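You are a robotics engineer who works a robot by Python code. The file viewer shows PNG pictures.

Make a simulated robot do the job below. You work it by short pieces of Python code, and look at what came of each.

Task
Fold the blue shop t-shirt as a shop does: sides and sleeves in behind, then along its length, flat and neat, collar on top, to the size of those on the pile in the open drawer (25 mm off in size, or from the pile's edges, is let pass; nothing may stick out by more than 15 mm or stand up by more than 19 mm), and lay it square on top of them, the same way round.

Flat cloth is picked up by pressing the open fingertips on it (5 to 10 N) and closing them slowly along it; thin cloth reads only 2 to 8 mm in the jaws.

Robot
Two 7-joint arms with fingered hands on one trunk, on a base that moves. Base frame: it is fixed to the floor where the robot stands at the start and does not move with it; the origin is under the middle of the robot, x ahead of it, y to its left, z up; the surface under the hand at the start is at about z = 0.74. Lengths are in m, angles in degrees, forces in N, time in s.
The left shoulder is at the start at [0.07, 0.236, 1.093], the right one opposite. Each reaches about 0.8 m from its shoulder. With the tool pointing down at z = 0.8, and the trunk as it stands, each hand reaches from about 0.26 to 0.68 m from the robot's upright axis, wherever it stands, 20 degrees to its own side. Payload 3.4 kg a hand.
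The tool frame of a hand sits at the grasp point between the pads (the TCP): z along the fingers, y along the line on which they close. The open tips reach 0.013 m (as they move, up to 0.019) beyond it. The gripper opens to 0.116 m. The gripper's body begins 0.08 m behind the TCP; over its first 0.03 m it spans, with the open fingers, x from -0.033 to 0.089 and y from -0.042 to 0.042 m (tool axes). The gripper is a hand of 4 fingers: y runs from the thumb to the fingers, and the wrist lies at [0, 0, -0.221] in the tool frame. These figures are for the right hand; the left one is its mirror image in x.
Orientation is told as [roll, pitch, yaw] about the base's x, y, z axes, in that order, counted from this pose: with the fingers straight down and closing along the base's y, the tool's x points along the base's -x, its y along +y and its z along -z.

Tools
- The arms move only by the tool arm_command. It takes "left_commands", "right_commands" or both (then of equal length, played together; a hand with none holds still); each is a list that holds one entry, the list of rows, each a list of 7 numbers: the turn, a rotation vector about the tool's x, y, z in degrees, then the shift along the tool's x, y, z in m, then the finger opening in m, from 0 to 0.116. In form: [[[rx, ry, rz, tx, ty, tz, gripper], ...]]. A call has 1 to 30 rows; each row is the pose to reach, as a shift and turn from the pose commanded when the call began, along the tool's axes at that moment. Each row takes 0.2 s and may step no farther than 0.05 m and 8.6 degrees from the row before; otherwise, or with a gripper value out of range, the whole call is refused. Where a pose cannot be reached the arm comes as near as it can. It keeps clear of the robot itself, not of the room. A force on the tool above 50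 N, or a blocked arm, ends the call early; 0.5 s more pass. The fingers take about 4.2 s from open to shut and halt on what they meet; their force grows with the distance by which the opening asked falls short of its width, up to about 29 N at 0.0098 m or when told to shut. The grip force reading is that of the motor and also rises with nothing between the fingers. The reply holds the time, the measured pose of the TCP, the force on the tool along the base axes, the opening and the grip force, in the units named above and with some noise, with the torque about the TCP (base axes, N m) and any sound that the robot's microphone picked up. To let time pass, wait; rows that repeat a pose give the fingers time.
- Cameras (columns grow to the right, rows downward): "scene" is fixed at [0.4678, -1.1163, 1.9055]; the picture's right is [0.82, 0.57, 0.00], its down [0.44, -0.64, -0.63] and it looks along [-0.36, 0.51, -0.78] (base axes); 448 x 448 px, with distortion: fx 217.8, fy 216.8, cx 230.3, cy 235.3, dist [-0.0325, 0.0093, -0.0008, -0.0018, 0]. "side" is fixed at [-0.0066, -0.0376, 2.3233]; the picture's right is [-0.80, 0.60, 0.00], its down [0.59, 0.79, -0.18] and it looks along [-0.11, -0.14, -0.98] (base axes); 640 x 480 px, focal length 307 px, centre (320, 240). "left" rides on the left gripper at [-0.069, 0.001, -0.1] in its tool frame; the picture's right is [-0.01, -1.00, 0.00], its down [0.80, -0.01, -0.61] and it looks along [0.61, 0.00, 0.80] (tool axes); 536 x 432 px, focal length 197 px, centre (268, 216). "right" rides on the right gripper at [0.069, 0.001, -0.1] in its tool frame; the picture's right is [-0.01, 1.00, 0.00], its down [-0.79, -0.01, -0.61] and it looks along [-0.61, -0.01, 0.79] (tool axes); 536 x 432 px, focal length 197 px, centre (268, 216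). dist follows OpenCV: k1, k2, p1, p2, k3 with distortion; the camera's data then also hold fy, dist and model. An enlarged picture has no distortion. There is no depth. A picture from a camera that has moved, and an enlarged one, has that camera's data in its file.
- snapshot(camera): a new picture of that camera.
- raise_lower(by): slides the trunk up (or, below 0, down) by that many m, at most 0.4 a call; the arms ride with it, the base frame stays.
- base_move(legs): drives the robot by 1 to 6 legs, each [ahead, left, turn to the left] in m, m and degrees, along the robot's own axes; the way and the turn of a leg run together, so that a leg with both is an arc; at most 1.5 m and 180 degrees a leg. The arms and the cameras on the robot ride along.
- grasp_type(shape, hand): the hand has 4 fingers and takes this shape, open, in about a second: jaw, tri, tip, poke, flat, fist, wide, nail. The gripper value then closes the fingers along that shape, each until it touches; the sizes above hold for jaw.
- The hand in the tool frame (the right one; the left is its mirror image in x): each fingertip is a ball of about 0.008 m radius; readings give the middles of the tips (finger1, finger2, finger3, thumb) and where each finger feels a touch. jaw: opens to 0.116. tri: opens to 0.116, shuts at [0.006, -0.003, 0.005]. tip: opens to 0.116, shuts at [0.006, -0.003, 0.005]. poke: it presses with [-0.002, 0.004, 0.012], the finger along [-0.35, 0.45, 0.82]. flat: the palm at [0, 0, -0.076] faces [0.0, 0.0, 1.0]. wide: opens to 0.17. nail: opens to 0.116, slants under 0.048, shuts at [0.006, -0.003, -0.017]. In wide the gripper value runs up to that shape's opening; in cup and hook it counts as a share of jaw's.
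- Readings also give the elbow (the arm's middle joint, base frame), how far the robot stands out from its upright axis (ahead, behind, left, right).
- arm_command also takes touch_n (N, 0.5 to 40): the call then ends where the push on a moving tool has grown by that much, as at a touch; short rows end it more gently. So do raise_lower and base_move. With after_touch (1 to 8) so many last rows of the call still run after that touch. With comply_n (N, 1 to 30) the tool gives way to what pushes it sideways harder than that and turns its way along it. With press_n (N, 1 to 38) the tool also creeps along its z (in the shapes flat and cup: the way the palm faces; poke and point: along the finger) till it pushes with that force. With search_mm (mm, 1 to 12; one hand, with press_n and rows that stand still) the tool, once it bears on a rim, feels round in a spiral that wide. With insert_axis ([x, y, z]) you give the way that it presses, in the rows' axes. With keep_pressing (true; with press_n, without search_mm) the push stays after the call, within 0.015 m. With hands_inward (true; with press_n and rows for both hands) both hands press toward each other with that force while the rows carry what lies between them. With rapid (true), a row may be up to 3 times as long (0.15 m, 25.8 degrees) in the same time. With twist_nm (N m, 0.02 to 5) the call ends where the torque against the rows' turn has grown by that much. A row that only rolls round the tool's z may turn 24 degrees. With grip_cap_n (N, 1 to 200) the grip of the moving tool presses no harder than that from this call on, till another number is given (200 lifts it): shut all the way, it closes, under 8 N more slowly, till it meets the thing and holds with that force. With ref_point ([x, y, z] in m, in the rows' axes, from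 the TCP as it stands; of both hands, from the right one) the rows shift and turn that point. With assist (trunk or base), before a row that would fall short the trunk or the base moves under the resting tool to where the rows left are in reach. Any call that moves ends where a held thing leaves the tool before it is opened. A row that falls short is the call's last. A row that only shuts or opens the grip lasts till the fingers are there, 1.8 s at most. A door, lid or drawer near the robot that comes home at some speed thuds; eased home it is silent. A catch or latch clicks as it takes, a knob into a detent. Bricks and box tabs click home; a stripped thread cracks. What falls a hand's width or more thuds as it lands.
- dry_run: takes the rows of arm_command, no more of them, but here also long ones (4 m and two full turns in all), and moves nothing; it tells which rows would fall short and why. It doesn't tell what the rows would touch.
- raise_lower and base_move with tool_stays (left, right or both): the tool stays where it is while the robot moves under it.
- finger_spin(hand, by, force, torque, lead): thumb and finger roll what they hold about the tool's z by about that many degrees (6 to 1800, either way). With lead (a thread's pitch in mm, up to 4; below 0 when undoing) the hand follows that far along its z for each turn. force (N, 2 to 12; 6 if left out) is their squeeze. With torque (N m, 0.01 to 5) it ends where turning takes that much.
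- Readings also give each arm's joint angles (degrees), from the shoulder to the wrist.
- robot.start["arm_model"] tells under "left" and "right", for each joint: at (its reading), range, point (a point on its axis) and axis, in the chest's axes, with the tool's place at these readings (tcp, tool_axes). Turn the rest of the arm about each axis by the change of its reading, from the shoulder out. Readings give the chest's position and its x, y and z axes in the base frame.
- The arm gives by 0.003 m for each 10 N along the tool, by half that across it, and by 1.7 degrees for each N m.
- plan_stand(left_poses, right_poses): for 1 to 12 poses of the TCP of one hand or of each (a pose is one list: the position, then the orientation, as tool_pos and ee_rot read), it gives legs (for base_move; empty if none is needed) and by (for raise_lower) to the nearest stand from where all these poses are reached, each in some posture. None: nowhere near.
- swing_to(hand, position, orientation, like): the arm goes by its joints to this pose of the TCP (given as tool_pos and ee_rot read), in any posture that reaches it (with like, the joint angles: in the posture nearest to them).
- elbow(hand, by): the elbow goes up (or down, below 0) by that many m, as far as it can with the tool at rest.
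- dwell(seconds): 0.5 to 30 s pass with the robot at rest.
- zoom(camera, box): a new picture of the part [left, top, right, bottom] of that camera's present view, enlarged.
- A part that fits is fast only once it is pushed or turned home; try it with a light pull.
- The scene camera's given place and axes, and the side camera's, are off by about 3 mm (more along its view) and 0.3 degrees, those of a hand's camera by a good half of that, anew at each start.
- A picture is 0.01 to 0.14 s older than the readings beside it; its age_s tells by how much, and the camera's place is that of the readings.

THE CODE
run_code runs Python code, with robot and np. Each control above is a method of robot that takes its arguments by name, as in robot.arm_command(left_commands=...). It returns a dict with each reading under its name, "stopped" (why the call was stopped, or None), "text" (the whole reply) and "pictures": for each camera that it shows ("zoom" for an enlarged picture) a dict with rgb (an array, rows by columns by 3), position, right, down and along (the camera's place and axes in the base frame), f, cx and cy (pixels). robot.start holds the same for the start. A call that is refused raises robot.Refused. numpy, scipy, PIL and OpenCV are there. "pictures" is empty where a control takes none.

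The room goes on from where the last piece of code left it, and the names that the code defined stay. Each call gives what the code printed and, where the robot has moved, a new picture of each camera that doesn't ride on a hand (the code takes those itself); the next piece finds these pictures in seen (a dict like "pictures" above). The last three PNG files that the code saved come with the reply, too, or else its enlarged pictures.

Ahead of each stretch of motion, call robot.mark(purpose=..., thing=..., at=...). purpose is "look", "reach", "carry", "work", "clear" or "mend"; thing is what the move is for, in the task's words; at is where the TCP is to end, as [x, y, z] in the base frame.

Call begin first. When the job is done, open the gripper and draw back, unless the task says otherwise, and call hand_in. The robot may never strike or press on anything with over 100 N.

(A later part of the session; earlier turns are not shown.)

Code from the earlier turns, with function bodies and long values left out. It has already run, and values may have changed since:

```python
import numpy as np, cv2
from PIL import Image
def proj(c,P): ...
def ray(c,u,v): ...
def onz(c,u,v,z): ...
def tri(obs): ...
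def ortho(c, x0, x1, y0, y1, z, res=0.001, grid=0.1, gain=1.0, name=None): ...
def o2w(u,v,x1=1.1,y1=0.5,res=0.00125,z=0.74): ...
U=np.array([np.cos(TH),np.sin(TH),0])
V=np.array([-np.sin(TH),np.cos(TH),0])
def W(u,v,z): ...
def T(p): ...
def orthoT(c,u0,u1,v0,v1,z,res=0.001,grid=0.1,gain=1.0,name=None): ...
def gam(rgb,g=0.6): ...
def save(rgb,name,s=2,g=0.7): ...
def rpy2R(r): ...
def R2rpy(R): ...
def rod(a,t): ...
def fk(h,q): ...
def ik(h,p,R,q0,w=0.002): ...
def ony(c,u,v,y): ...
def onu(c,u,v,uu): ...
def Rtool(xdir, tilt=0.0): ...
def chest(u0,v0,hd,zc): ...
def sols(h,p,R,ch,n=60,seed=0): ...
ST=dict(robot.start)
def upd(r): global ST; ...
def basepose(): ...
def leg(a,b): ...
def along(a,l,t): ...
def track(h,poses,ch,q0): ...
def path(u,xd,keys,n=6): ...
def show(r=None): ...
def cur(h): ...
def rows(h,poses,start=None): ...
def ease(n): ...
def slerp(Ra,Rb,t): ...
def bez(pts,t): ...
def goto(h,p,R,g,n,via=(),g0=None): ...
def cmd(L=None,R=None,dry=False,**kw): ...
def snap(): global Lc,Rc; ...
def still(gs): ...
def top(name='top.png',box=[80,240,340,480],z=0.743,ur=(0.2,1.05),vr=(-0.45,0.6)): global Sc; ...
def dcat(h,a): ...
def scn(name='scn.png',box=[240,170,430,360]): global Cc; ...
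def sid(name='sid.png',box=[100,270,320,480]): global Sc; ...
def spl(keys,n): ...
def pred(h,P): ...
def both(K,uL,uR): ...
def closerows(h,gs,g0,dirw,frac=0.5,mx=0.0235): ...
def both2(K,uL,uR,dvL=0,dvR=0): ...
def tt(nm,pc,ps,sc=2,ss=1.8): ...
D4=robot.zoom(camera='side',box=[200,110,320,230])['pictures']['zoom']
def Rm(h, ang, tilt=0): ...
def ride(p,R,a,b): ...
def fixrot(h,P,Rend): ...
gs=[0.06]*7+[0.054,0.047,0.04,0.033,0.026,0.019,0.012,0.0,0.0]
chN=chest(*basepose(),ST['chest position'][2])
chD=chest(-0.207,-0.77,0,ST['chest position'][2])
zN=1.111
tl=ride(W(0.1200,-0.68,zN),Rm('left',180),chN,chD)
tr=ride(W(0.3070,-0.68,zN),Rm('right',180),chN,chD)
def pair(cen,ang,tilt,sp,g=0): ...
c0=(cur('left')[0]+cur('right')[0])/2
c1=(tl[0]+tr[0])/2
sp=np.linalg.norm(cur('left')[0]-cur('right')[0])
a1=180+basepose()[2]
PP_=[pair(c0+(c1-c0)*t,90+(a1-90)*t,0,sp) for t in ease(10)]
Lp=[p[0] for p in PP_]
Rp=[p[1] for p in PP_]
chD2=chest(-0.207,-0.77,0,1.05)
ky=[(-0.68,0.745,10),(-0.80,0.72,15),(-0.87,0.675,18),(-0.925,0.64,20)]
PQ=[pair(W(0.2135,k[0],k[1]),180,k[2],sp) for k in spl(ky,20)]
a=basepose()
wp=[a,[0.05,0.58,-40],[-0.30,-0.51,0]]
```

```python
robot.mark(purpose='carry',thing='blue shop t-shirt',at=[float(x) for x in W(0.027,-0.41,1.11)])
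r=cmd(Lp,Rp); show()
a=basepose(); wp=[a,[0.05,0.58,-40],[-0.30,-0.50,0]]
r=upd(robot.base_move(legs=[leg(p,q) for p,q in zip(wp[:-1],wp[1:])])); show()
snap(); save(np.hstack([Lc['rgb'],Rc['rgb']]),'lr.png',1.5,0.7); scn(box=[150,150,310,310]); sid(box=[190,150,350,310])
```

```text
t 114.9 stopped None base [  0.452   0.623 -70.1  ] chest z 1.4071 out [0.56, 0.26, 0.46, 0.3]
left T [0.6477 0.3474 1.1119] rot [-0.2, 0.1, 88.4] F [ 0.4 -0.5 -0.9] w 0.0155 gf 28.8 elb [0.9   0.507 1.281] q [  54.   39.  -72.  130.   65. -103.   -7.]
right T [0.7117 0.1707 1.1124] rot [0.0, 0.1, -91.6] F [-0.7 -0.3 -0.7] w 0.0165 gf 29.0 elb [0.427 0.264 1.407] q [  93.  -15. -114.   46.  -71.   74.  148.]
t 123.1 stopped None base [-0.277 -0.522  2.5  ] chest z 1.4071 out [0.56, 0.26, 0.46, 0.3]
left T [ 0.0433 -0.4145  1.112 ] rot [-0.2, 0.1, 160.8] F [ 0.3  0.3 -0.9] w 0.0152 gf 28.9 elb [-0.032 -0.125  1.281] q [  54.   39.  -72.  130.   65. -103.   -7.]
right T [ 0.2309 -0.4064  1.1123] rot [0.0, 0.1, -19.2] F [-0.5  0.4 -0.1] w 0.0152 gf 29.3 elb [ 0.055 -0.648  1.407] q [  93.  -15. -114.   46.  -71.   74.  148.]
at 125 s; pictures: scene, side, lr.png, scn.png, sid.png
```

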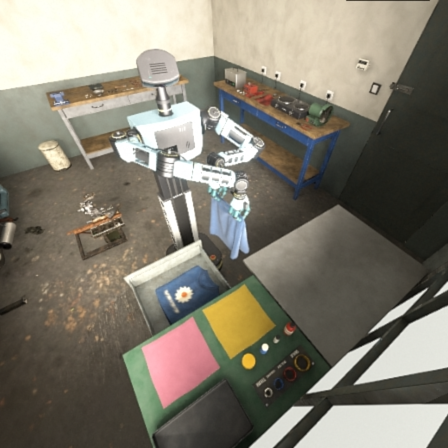

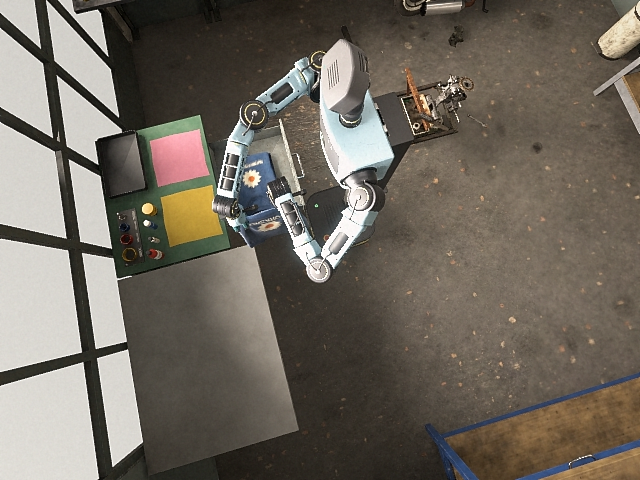

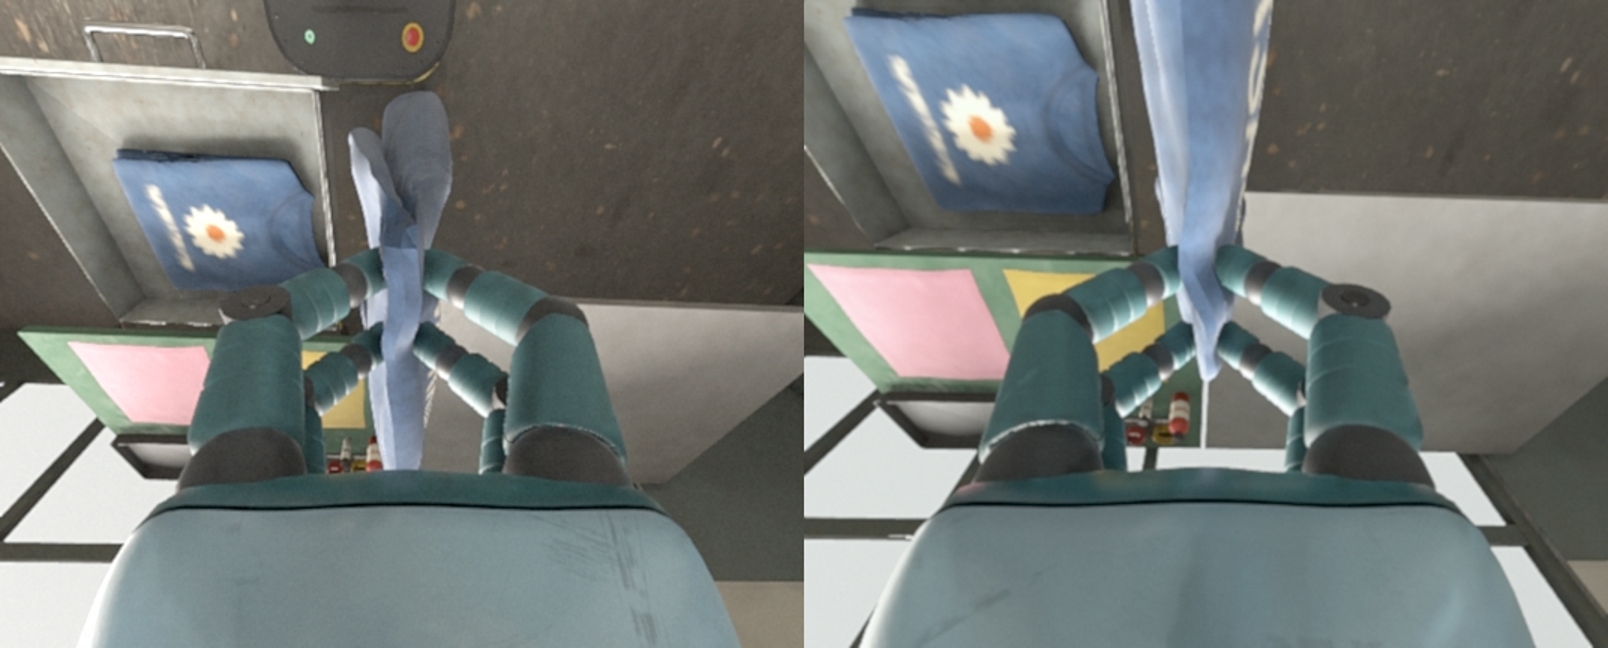

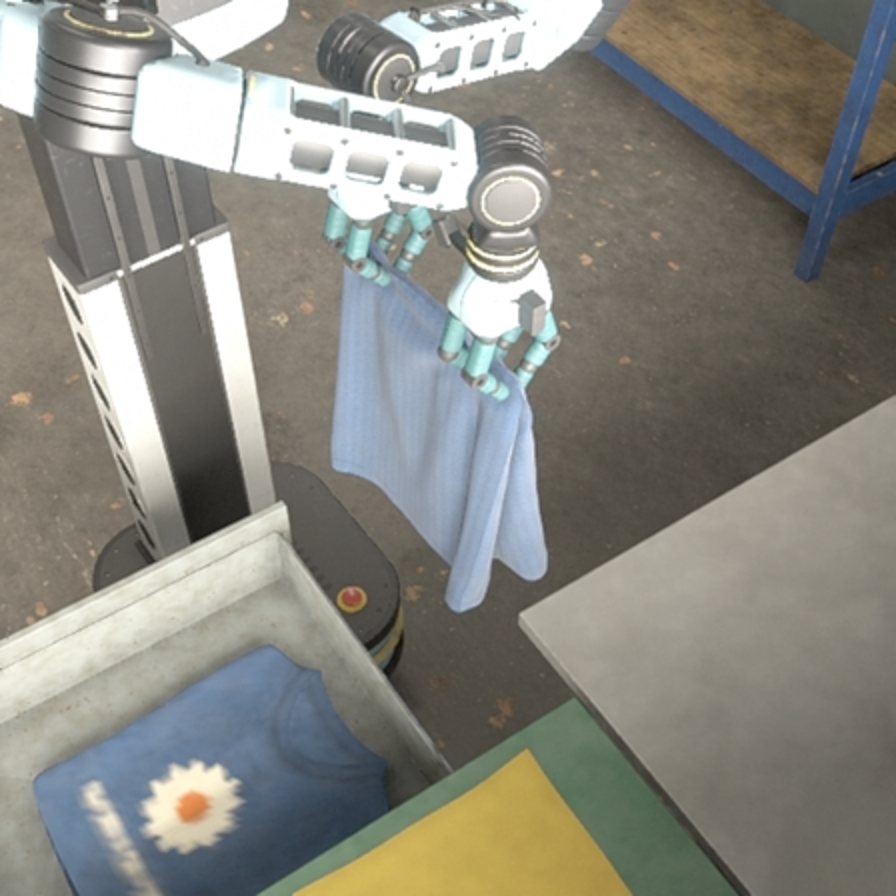

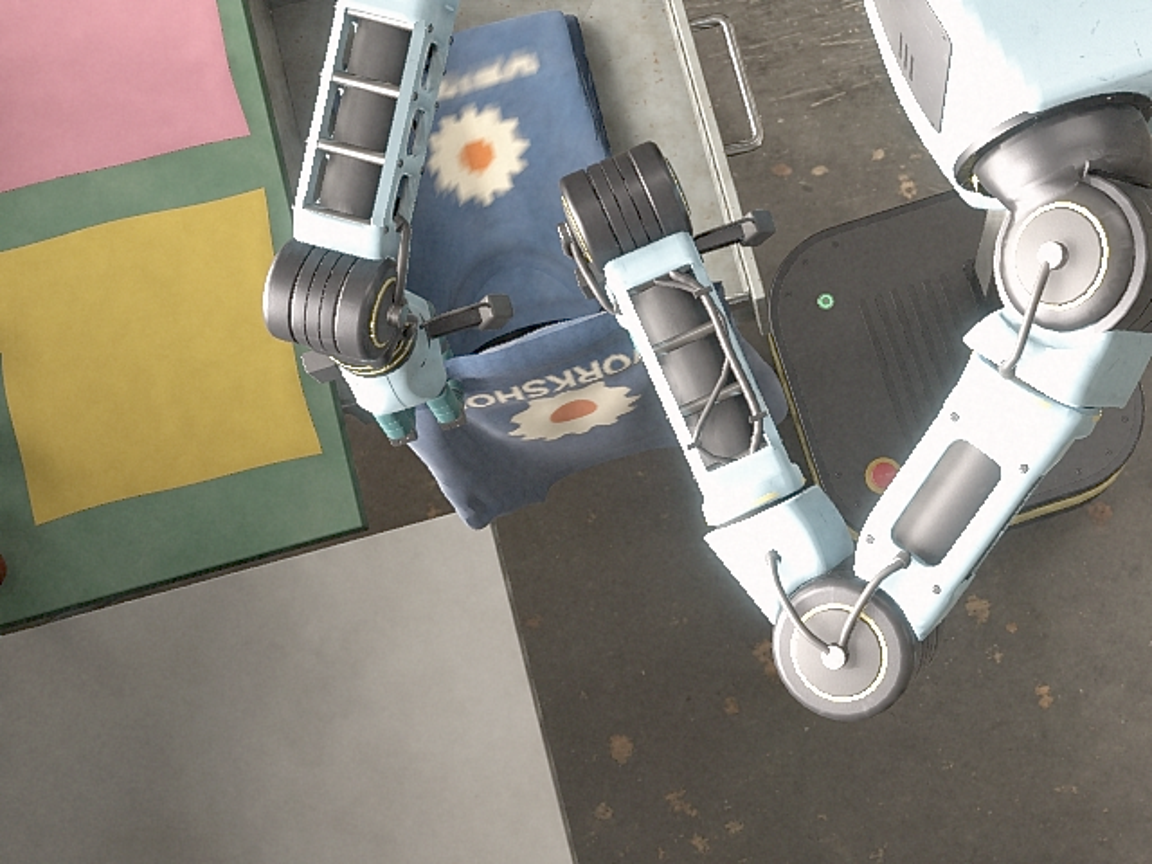

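```python
tt('far shoulder',(535,579),(478,526))
for nm,px in [('far hem',(458,609)),('far hem2',(480,603)),('near hem',(335,468)),('mid hem',(400,505))]: print(nm,T(onz(Cc,px[0]/2,px[1]/2,0.805)))
for nm,px in [('near hem',(352,133)),('near sh',(440,97)),('near sh2',(385,105))]: print('L',nm,T(onz(Lc,px[0]/1.5,px[1]/1.5,0.81)))
Lz=robot.zoom(camera='left',box=[50,40,250,220])['pictures']['zoom']; Rz=robot.zoom(camera='right',box=[20,0,240,180])['pictures']['zoom']
a=orthoT(Lz,0.0,0.42,-1.0,-0.5,0.616,res=0.0007,grid=0.05); b=orthoT(Rz,0.0,0.42,-1.0,-0.5,0.616,res=0.0007,grid=0.05); Image.fromarray(np.hstack([a,b])).save('h.png')
print('rim',[T(onz(Lc,x/1.5,y/1.5,0.678)) for x,y in [(317,95),(323,200),(328,260)]],[T(onz(Rc,x/1.5,y/1.5,0.678)) for x,y in [(303,10),(325,200)]])
for nm,pl,pr,ps in [('orange',(215,231),(176,130),(571,552))]:
    p,e=tri([(Lc,pl[0]/1.5,pl[1]/1.5),(Rc,pr[0]/1.5,pr[1]/1.5),(D4,ps[0]/2,ps[1]/2)]); print(nm,T(p),np.round(e,4))
```

```text
far shoulder [ 0.2738 -0.3645  0.784 ] [0.0045 0.0045]
far hem [ 0.2661 -0.4691  0.805 ]
far hem2 [ 0.2731 -0.445   0.805 ]
near hem [ 0.0227 -0.4788  0.805 ]
mid hem [ 0.112  -0.4449  0.805 ]
L near hem [ 0.0098 -0.4728  0.81  ]
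L near sh [-0.0273 -0.376   0.81  ]
L near sh2 [-0.0177 -0.4353  0.81  ]
rim [array([-0.0225, -0.5383,  0.678 ]), array([ 0.1211, -0.5466,  0.678 ]), array([ 0.2331, -0.55  ,  0.678 ])] [array([ 0.0776, -0.5364,  0.678 ]), array([ 0.3057, -0.5384,  0.678 ])]
orange [ 0.2177 -0.8031  0.5956] [0.001  0.0016 0.0013]
at 125 s; pictures: h.png
```

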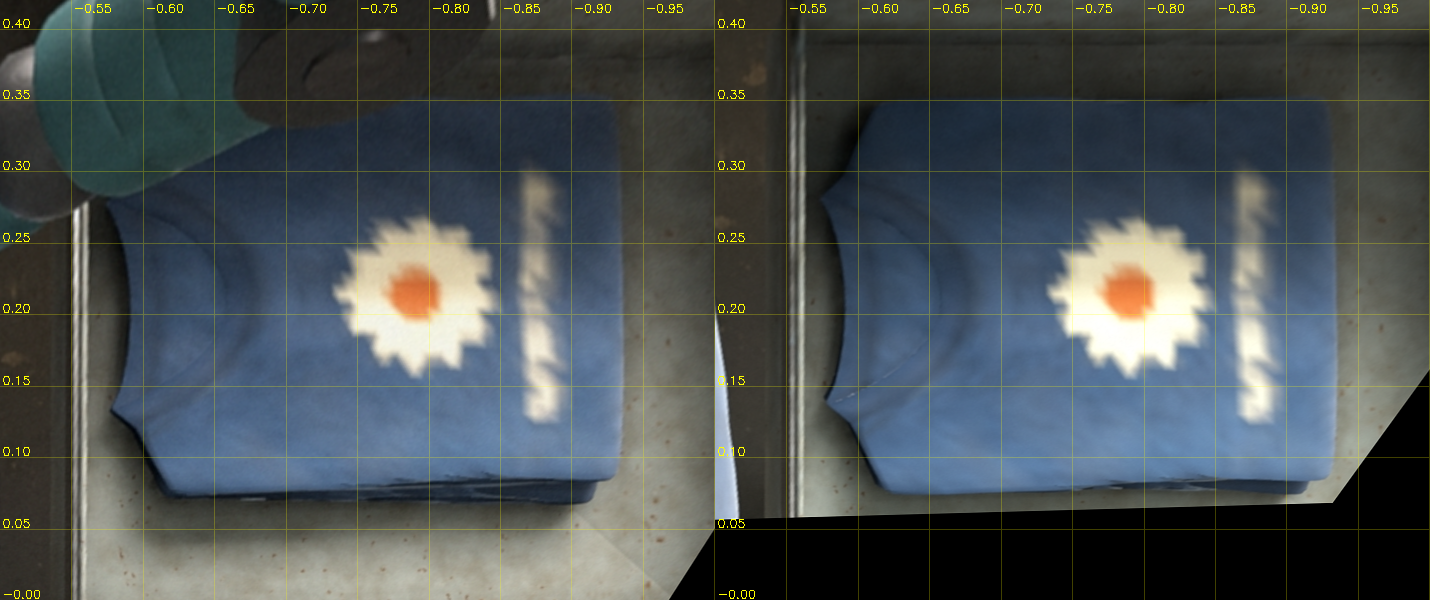

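```python
robot.mark(purpose='carry',thing='blue shop t-shirt',at=[float(x) for x in W(0.027,-0.435,0.755)])
r=upd(robot.base_move(legs=[leg(basepose(),[-0.30,-0.526,0])])); show()
r=upd(robot.raise_lower(by=-0.357)); show()
snap(); save(np.hstack([Lc['rgb'],Rc['rgb']]),'lr.png',1.5,0.7); scn(box=[150,190,290,330]); sid(box=[200,170,330,290])
```

```text
t 127.1 stopped None base [-0.301 -0.525 -0.1  ] chest z 1.4071 out [0.56, 0.26, 0.46, 0.3]
left T [ 0.0269 -0.4318  1.1115] rot [-0.1, 0.0, 158.2] F [ 0.4  0.4 -0.9] w 0.0152 gf 29.3 elb [-0.037 -0.14   1.281] q [  54.   39.  -72.  130.   65. -103.   -7.]
right T [ 0.2144 -0.4319  1.1114] rot [-0.1, 0.2, -21.7] F [-0.4 -0.7 -0.1] w 0.0152 gf 28.7 elb [ 0.027 -0.667  1.407] q [  92.  -15. -114.   46.  -71.   74.  148.]
t 132.4 stopped None base [-0.301 -0.525 -0.1  ] chest z 1.0514 out [0.56, 0.26, 0.46, 0.3]
left T [ 0.0251 -0.4329  0.7551] rot [-0.2, 0.1, 158.2] F [ 0.4  0.6 -0.4] w 0.0152 gf 28.6 elb [-0.038 -0.14   0.924] q [  54.   39.  -72.  130.   65. -103.   -7.]
right T [ 0.2129 -0.433   0.7558] rot [-0.1, 0.1, -21.7] F [-0.7  0.2  0. ] w 0.0152 gf 29.2 elb [ 0.027 -0.667  1.05 ] q [  92.  -15. -114.   45.  -71.   75.  148.]
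at 133 s; pictures: scene, side, lr.png, scn.png, sid.png
```

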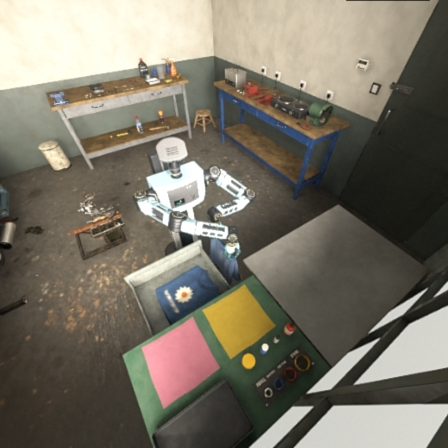

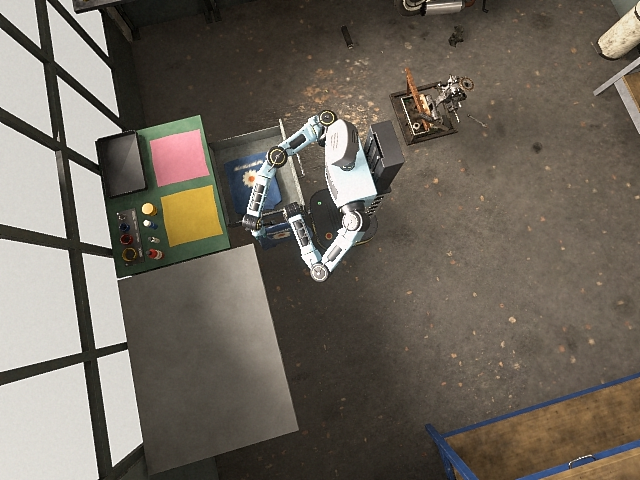

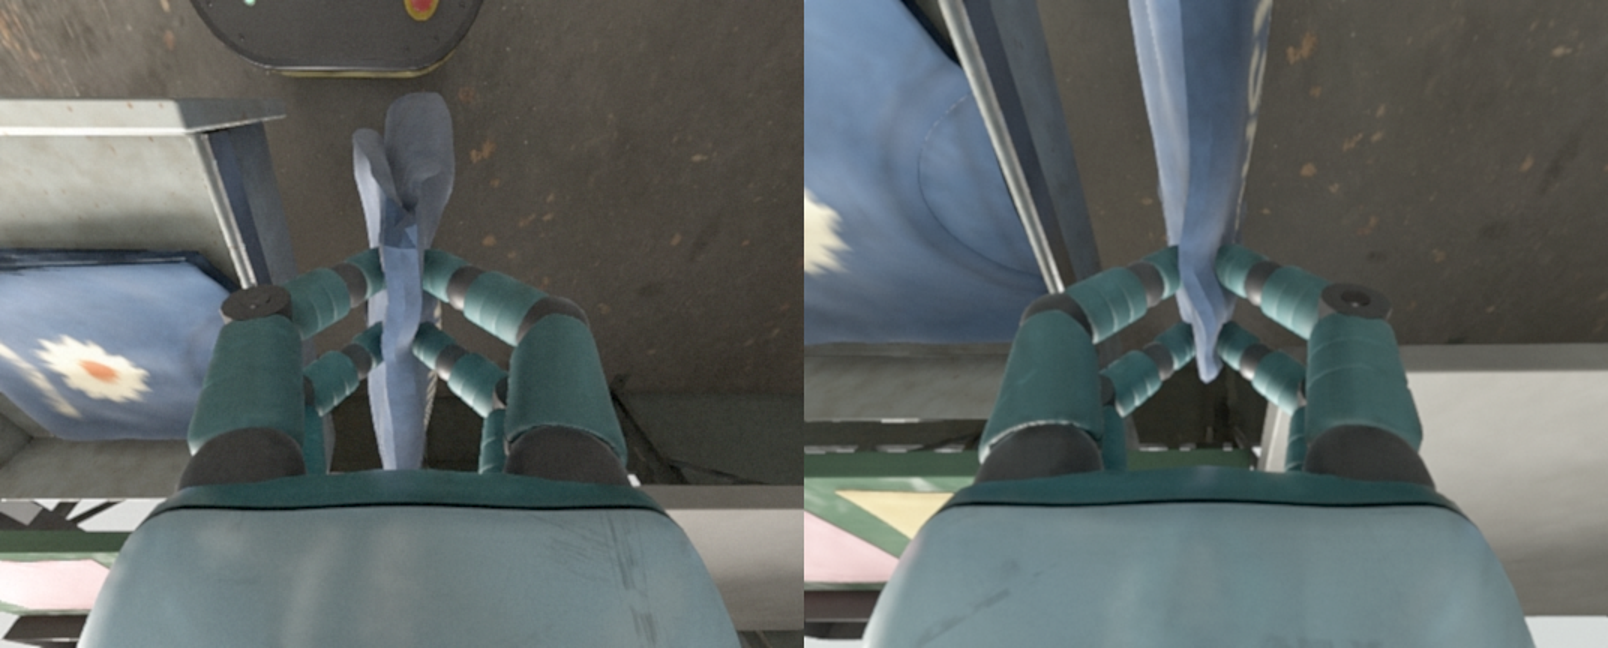

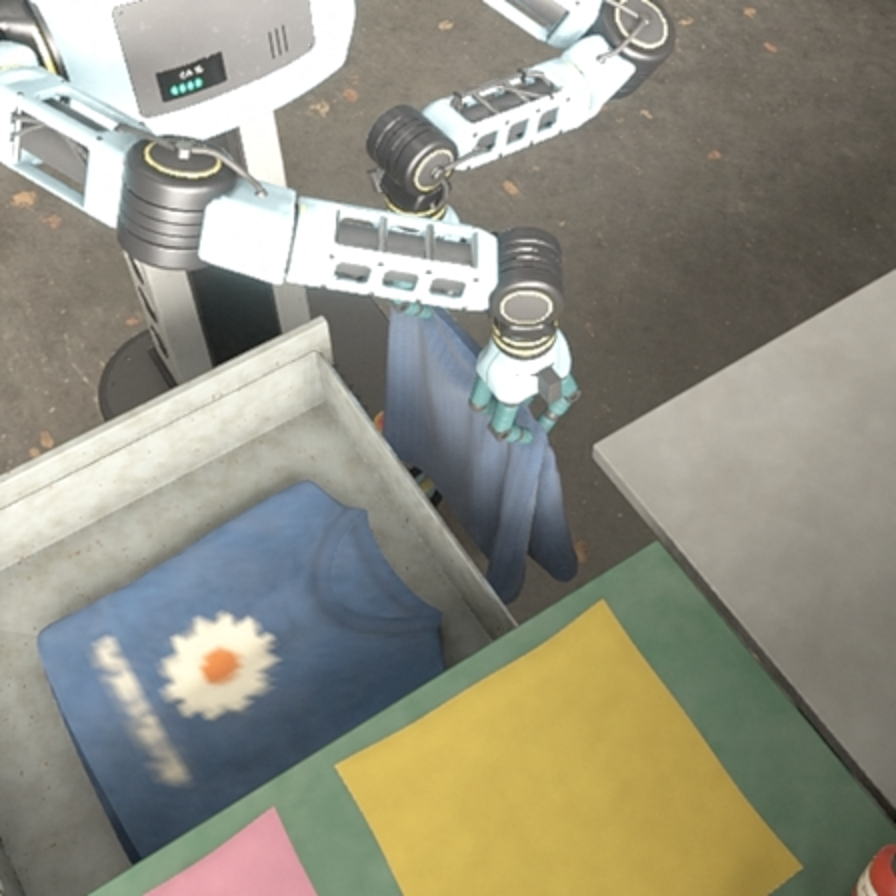

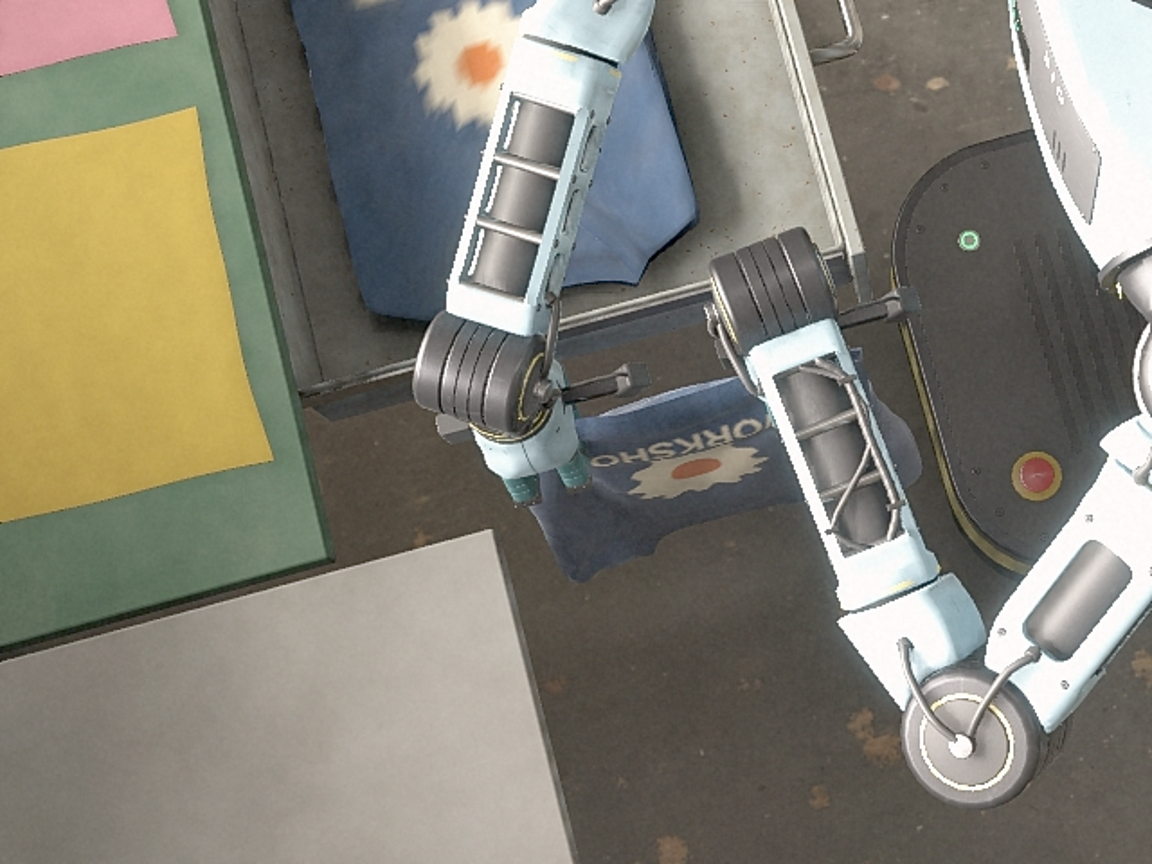

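```python
print([onu(Cc,x/2,y/2,uu) for x,y in [(190,138),(275,108)] for uu in (-0.22,-0.18,-0.15)])
robot.mark(purpose='carry',thing='blue shop t-shirt',at=[float(x) for x in W(0.121,-0.61,0.755)])
b=basepose(); w1=[b[0]+0.0955,b[1]-0.055,0]; w2=[w1[0],b[1]-0.18,0]
r=upd(robot.base_move(legs=[leg(b,w1),leg(w1,w2)])); show()
snap(); save(np.hstack([Lc['rgb'],Rc['rgb']]),'lr.png',1.5,0.7); scn(box=[140,210,270,340]); sid(box=[200,140,330,270])
```

```text
[array([-0.22  , -0.5701,  0.8585]), array([-0.18  , -0.5814,  0.898 ]), array([-0.15  , -0.5899,  0.9276]), array([-0.22  , -0.4693,  0.8486]), array([-0.18  , -0.4844,  0.8885]), array([-0.15  , -0.4957,  0.9183])]
t 135.0 stopped None base [-0.203 -0.706 -0.1  ] chest z 1.0513 out [0.56, 0.26, 0.45, 0.3]
left T [ 0.1192 -0.6122  0.7548] rot [-0.2, 0.1, 158.3] F [ 0.4  0.6 -0.6] w 0.0152 gf 29.1 elb [ 0.057 -0.319  0.924] q [  54.   39.  -72.  130.   65. -103.   -7.]
right T [ 0.3075 -0.6119  0.7555] rot [0.0, 0.1, -21.7] F [-0.1 -0.3 -0.5] w 0.0152 gf 28.7 elb [ 0.121 -0.846  1.049] q [  92.  -15. -114.   45.  -71.   75.  148.]
at 136 s; pictures: scene, side, lr.png, scn.png, sid.png
```

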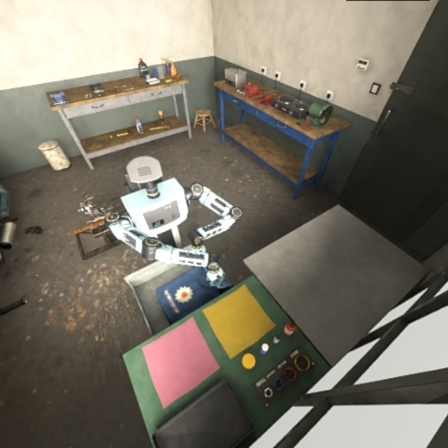

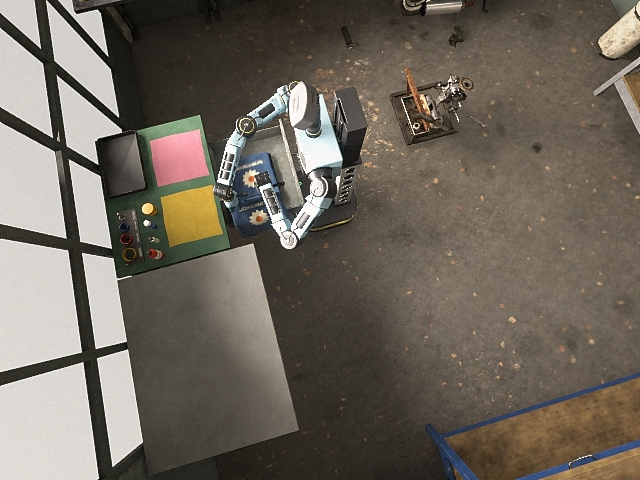

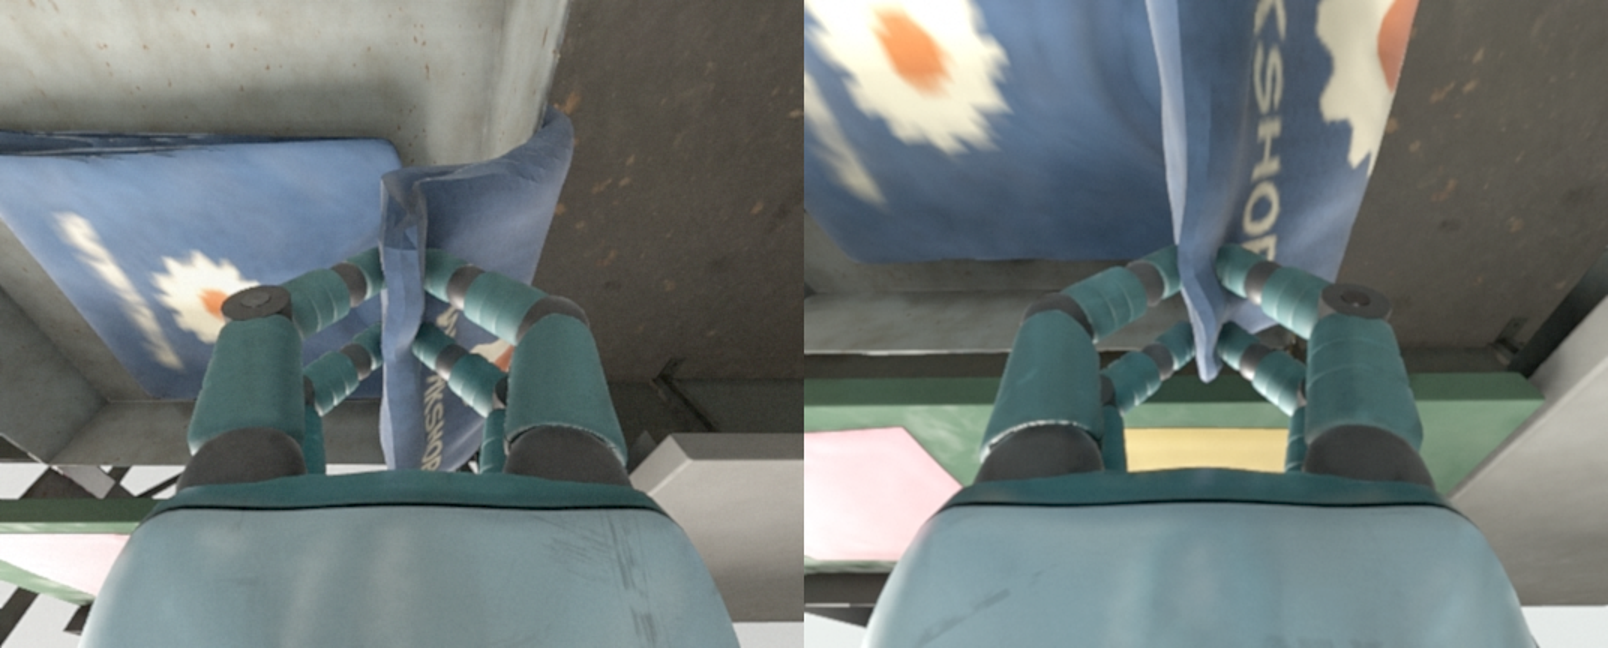

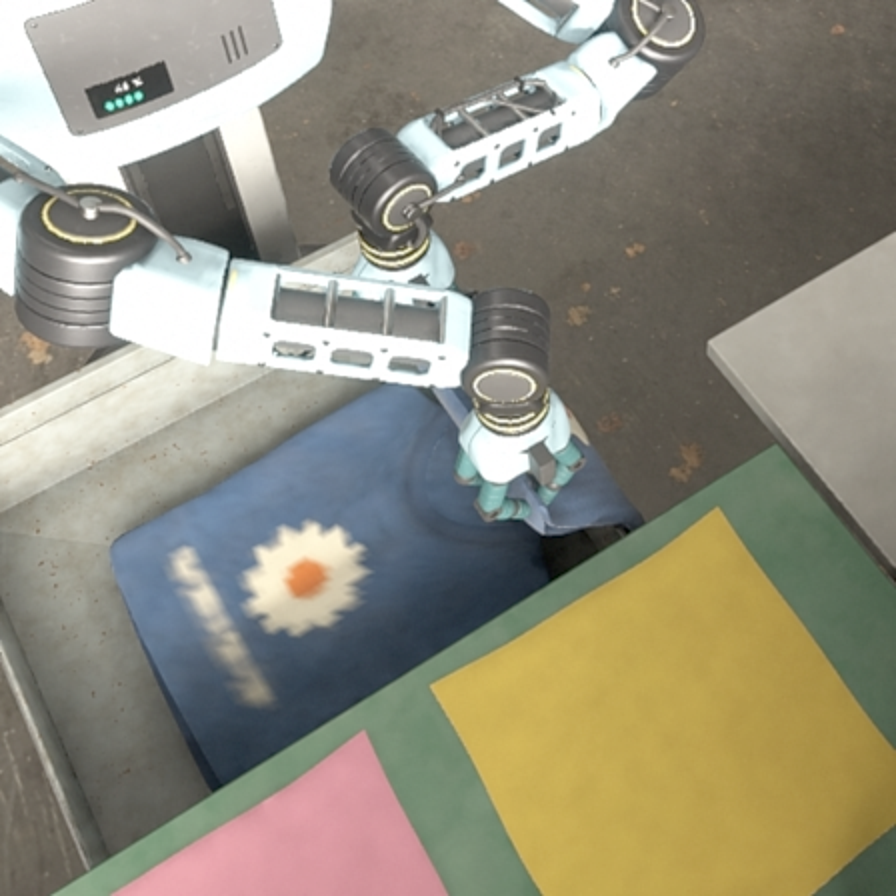

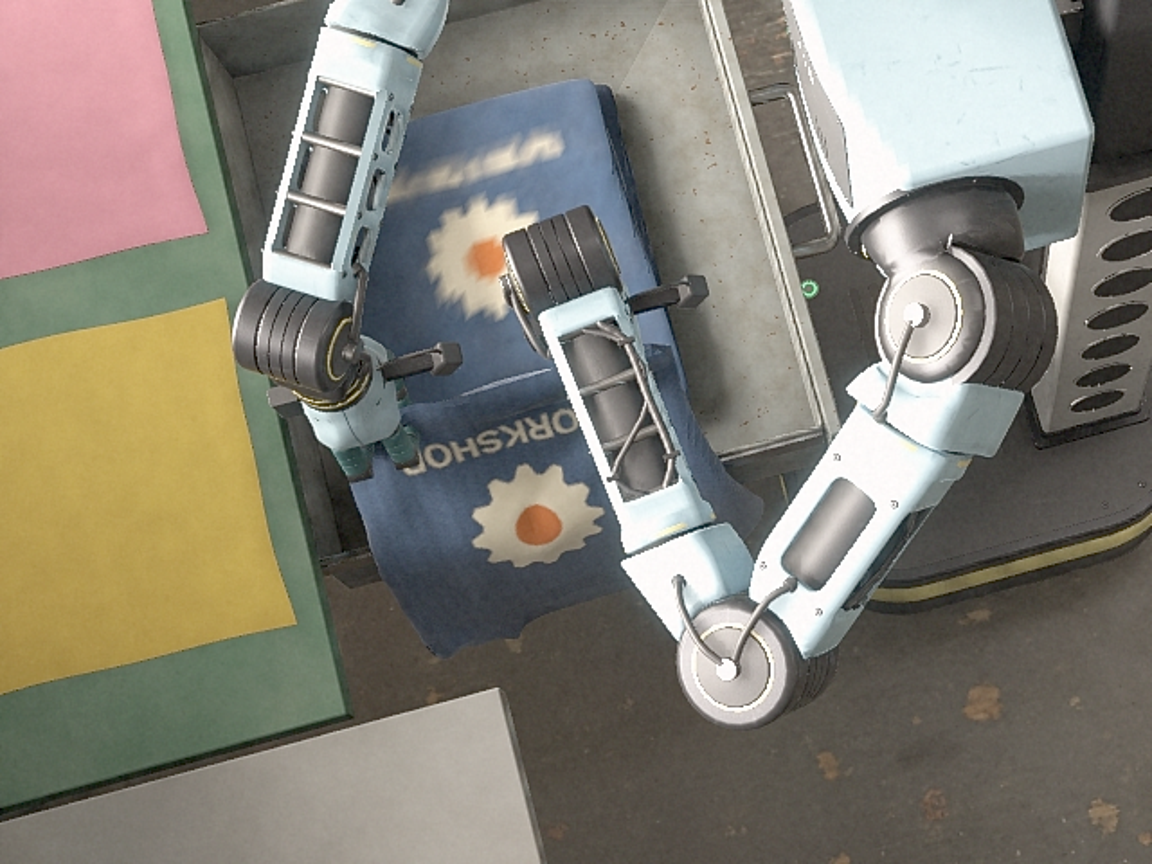

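```python
robot.mark(purpose='carry',thing='blue shop t-shirt',at=[float(x) for x in W(0.121,-0.92,0.64)])
b=basepose(); r=upd(robot.base_move(legs=[leg(b,[b[0]+0.001,b[1]-0.14,0])])); show()
snap(); save(np.hstack([Lc['rgb'],Rc['rgb']]),'lr.png',1.5,0.7); scn(box=[135,225,255,345]); sid(box=[200,140,330,270])
```

```text
t 138.2 stopped None base [-0.206 -0.846 -0.2  ] chest z 1.0513 out [0.56, 0.26, 0.45, 0.3]
left T [ 0.1199 -0.7515  0.7549] rot [-0.2, 0.1, 158.3] F [ 0.3  0.1 -0.4] w 0.0152 gf 29.2 elb [ 0.057 -0.458  0.924] q [  54.   39.  -72.  130.   65. -103.   -7.]
right T [ 0.308  -0.7512  0.7555] rot [0.0, 0.1, -21.7] F [-0.2 -0.2  0.8] w 0.0152 gf 28.5 elb [ 0.122 -0.985  1.049] q [  92.  -15. -114.   45.  -71.   75.  147.]
at 139 s; pictures: scene, side, lr.png, scn.png, sid.png
```

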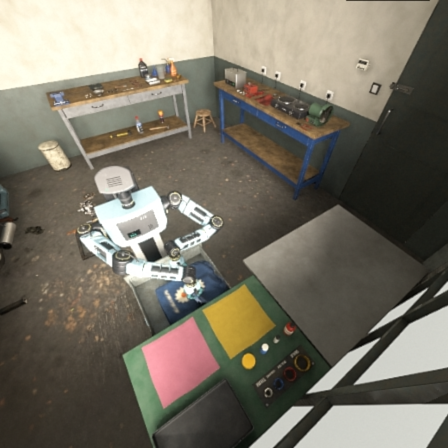

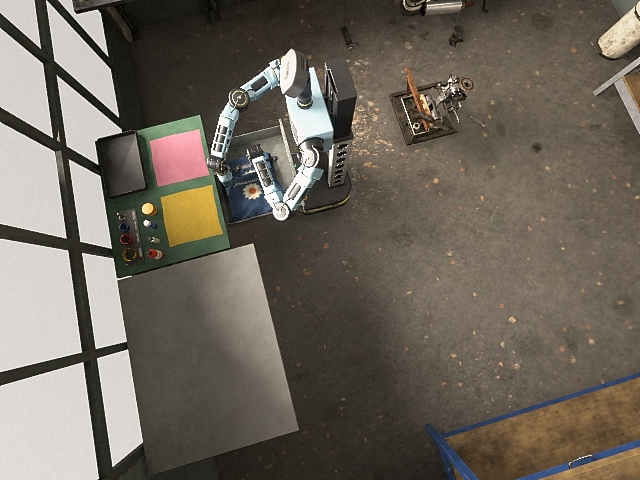

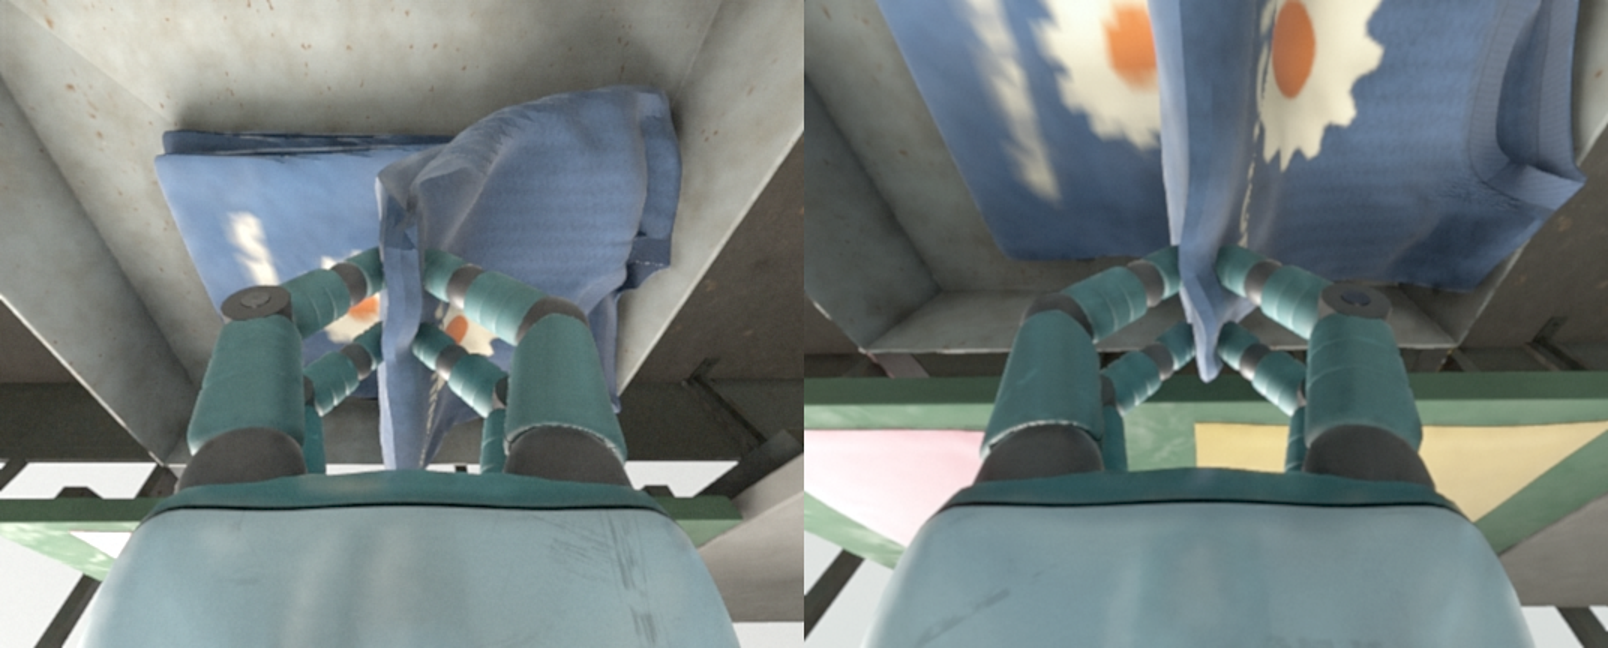

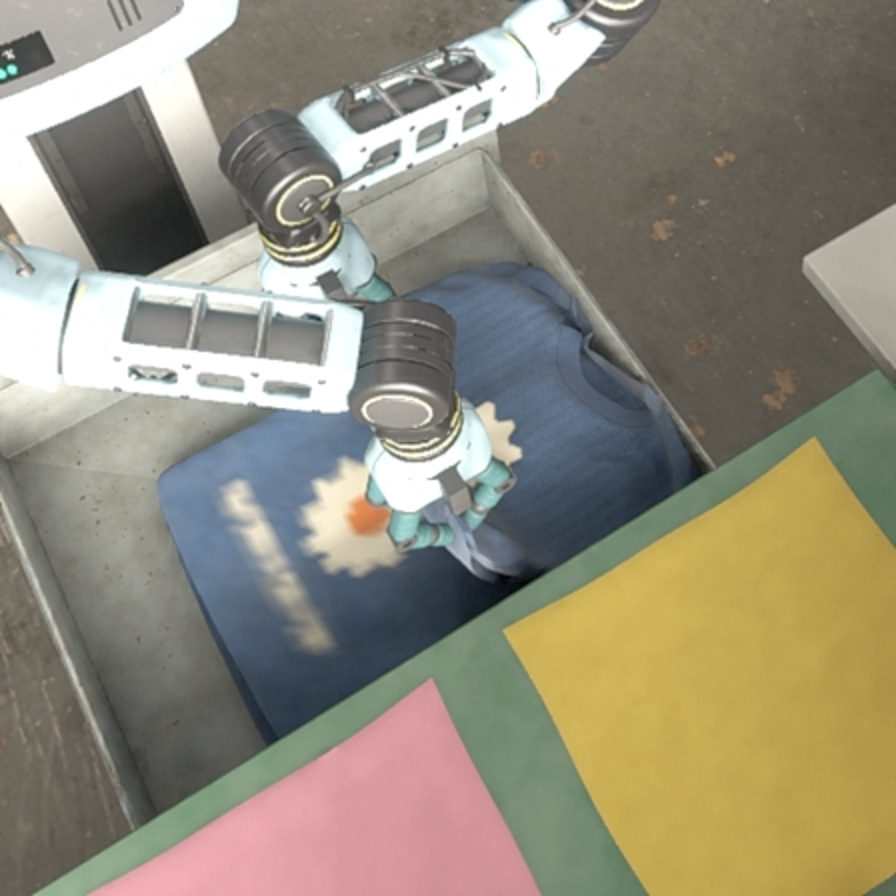

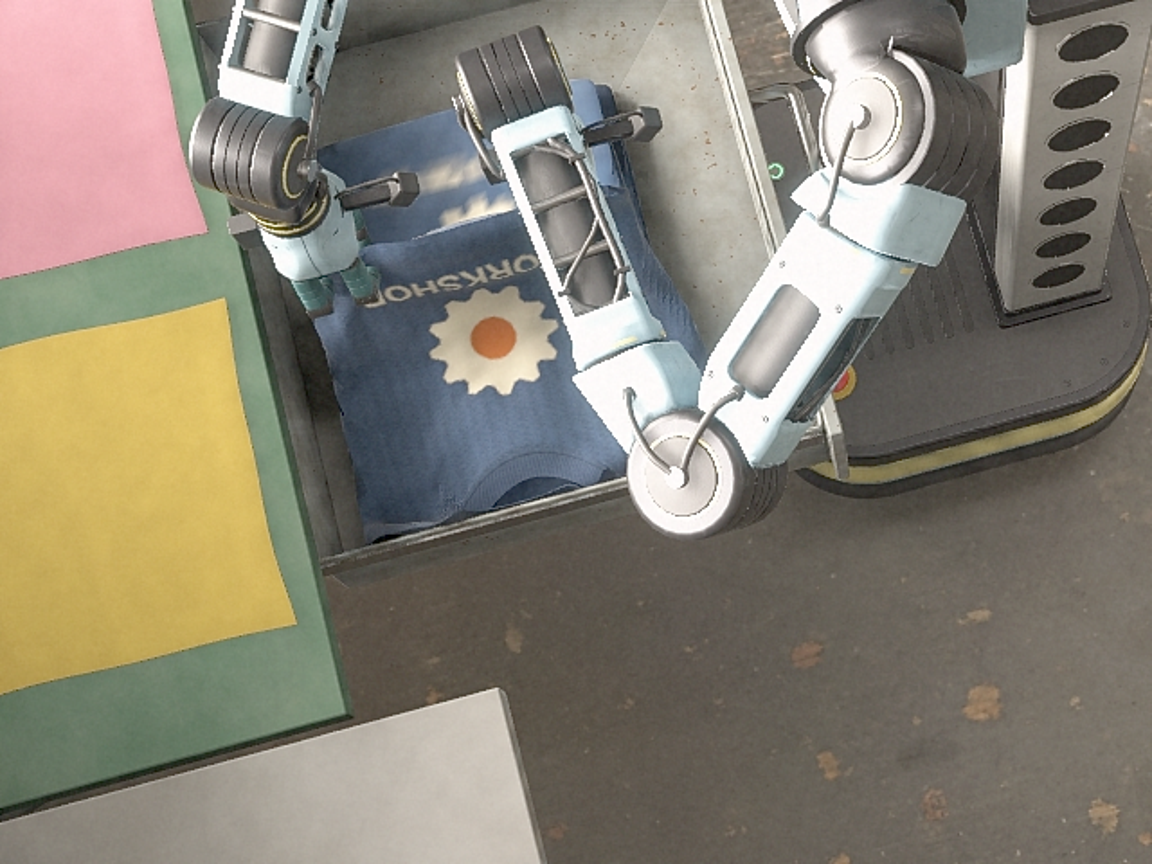

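```python
def dview(name='h.png',z=0.622):
    global Lc,Rc,Sd,Cd
    snap(); Sd=robot.zoom(camera='side',box=[205,140,305,230])['pictures']['zoom']; Cd=robot.zoom(camera='scene',box=[145,250,235,340])['pictures']['zoom']
    ims=[orthoT(c,-0.02,0.42,-1.02,-0.5,z,res=0.0008,grid=0.05,gain=1.25) for c in (Lc,Rc,Sd,Cd)]
    Image.fromarray(np.vstack([np.hstack(ims[:2]),np.hstack(ims[2:])])).save(name)
dview()
a=robot.zoom(camera='left',box=[240,40,470,230])['pictures']['zoom']; save(a['rgb'],'l.png',2.2,0.8)
b=robot.zoom(camera='right',box=[330,0,536,210])['pictures']['zoom']; save(b['rgb'],'r.png',2,0.6)
```

```text
at 139 s; pictures: h.png, l.png, r.png
```

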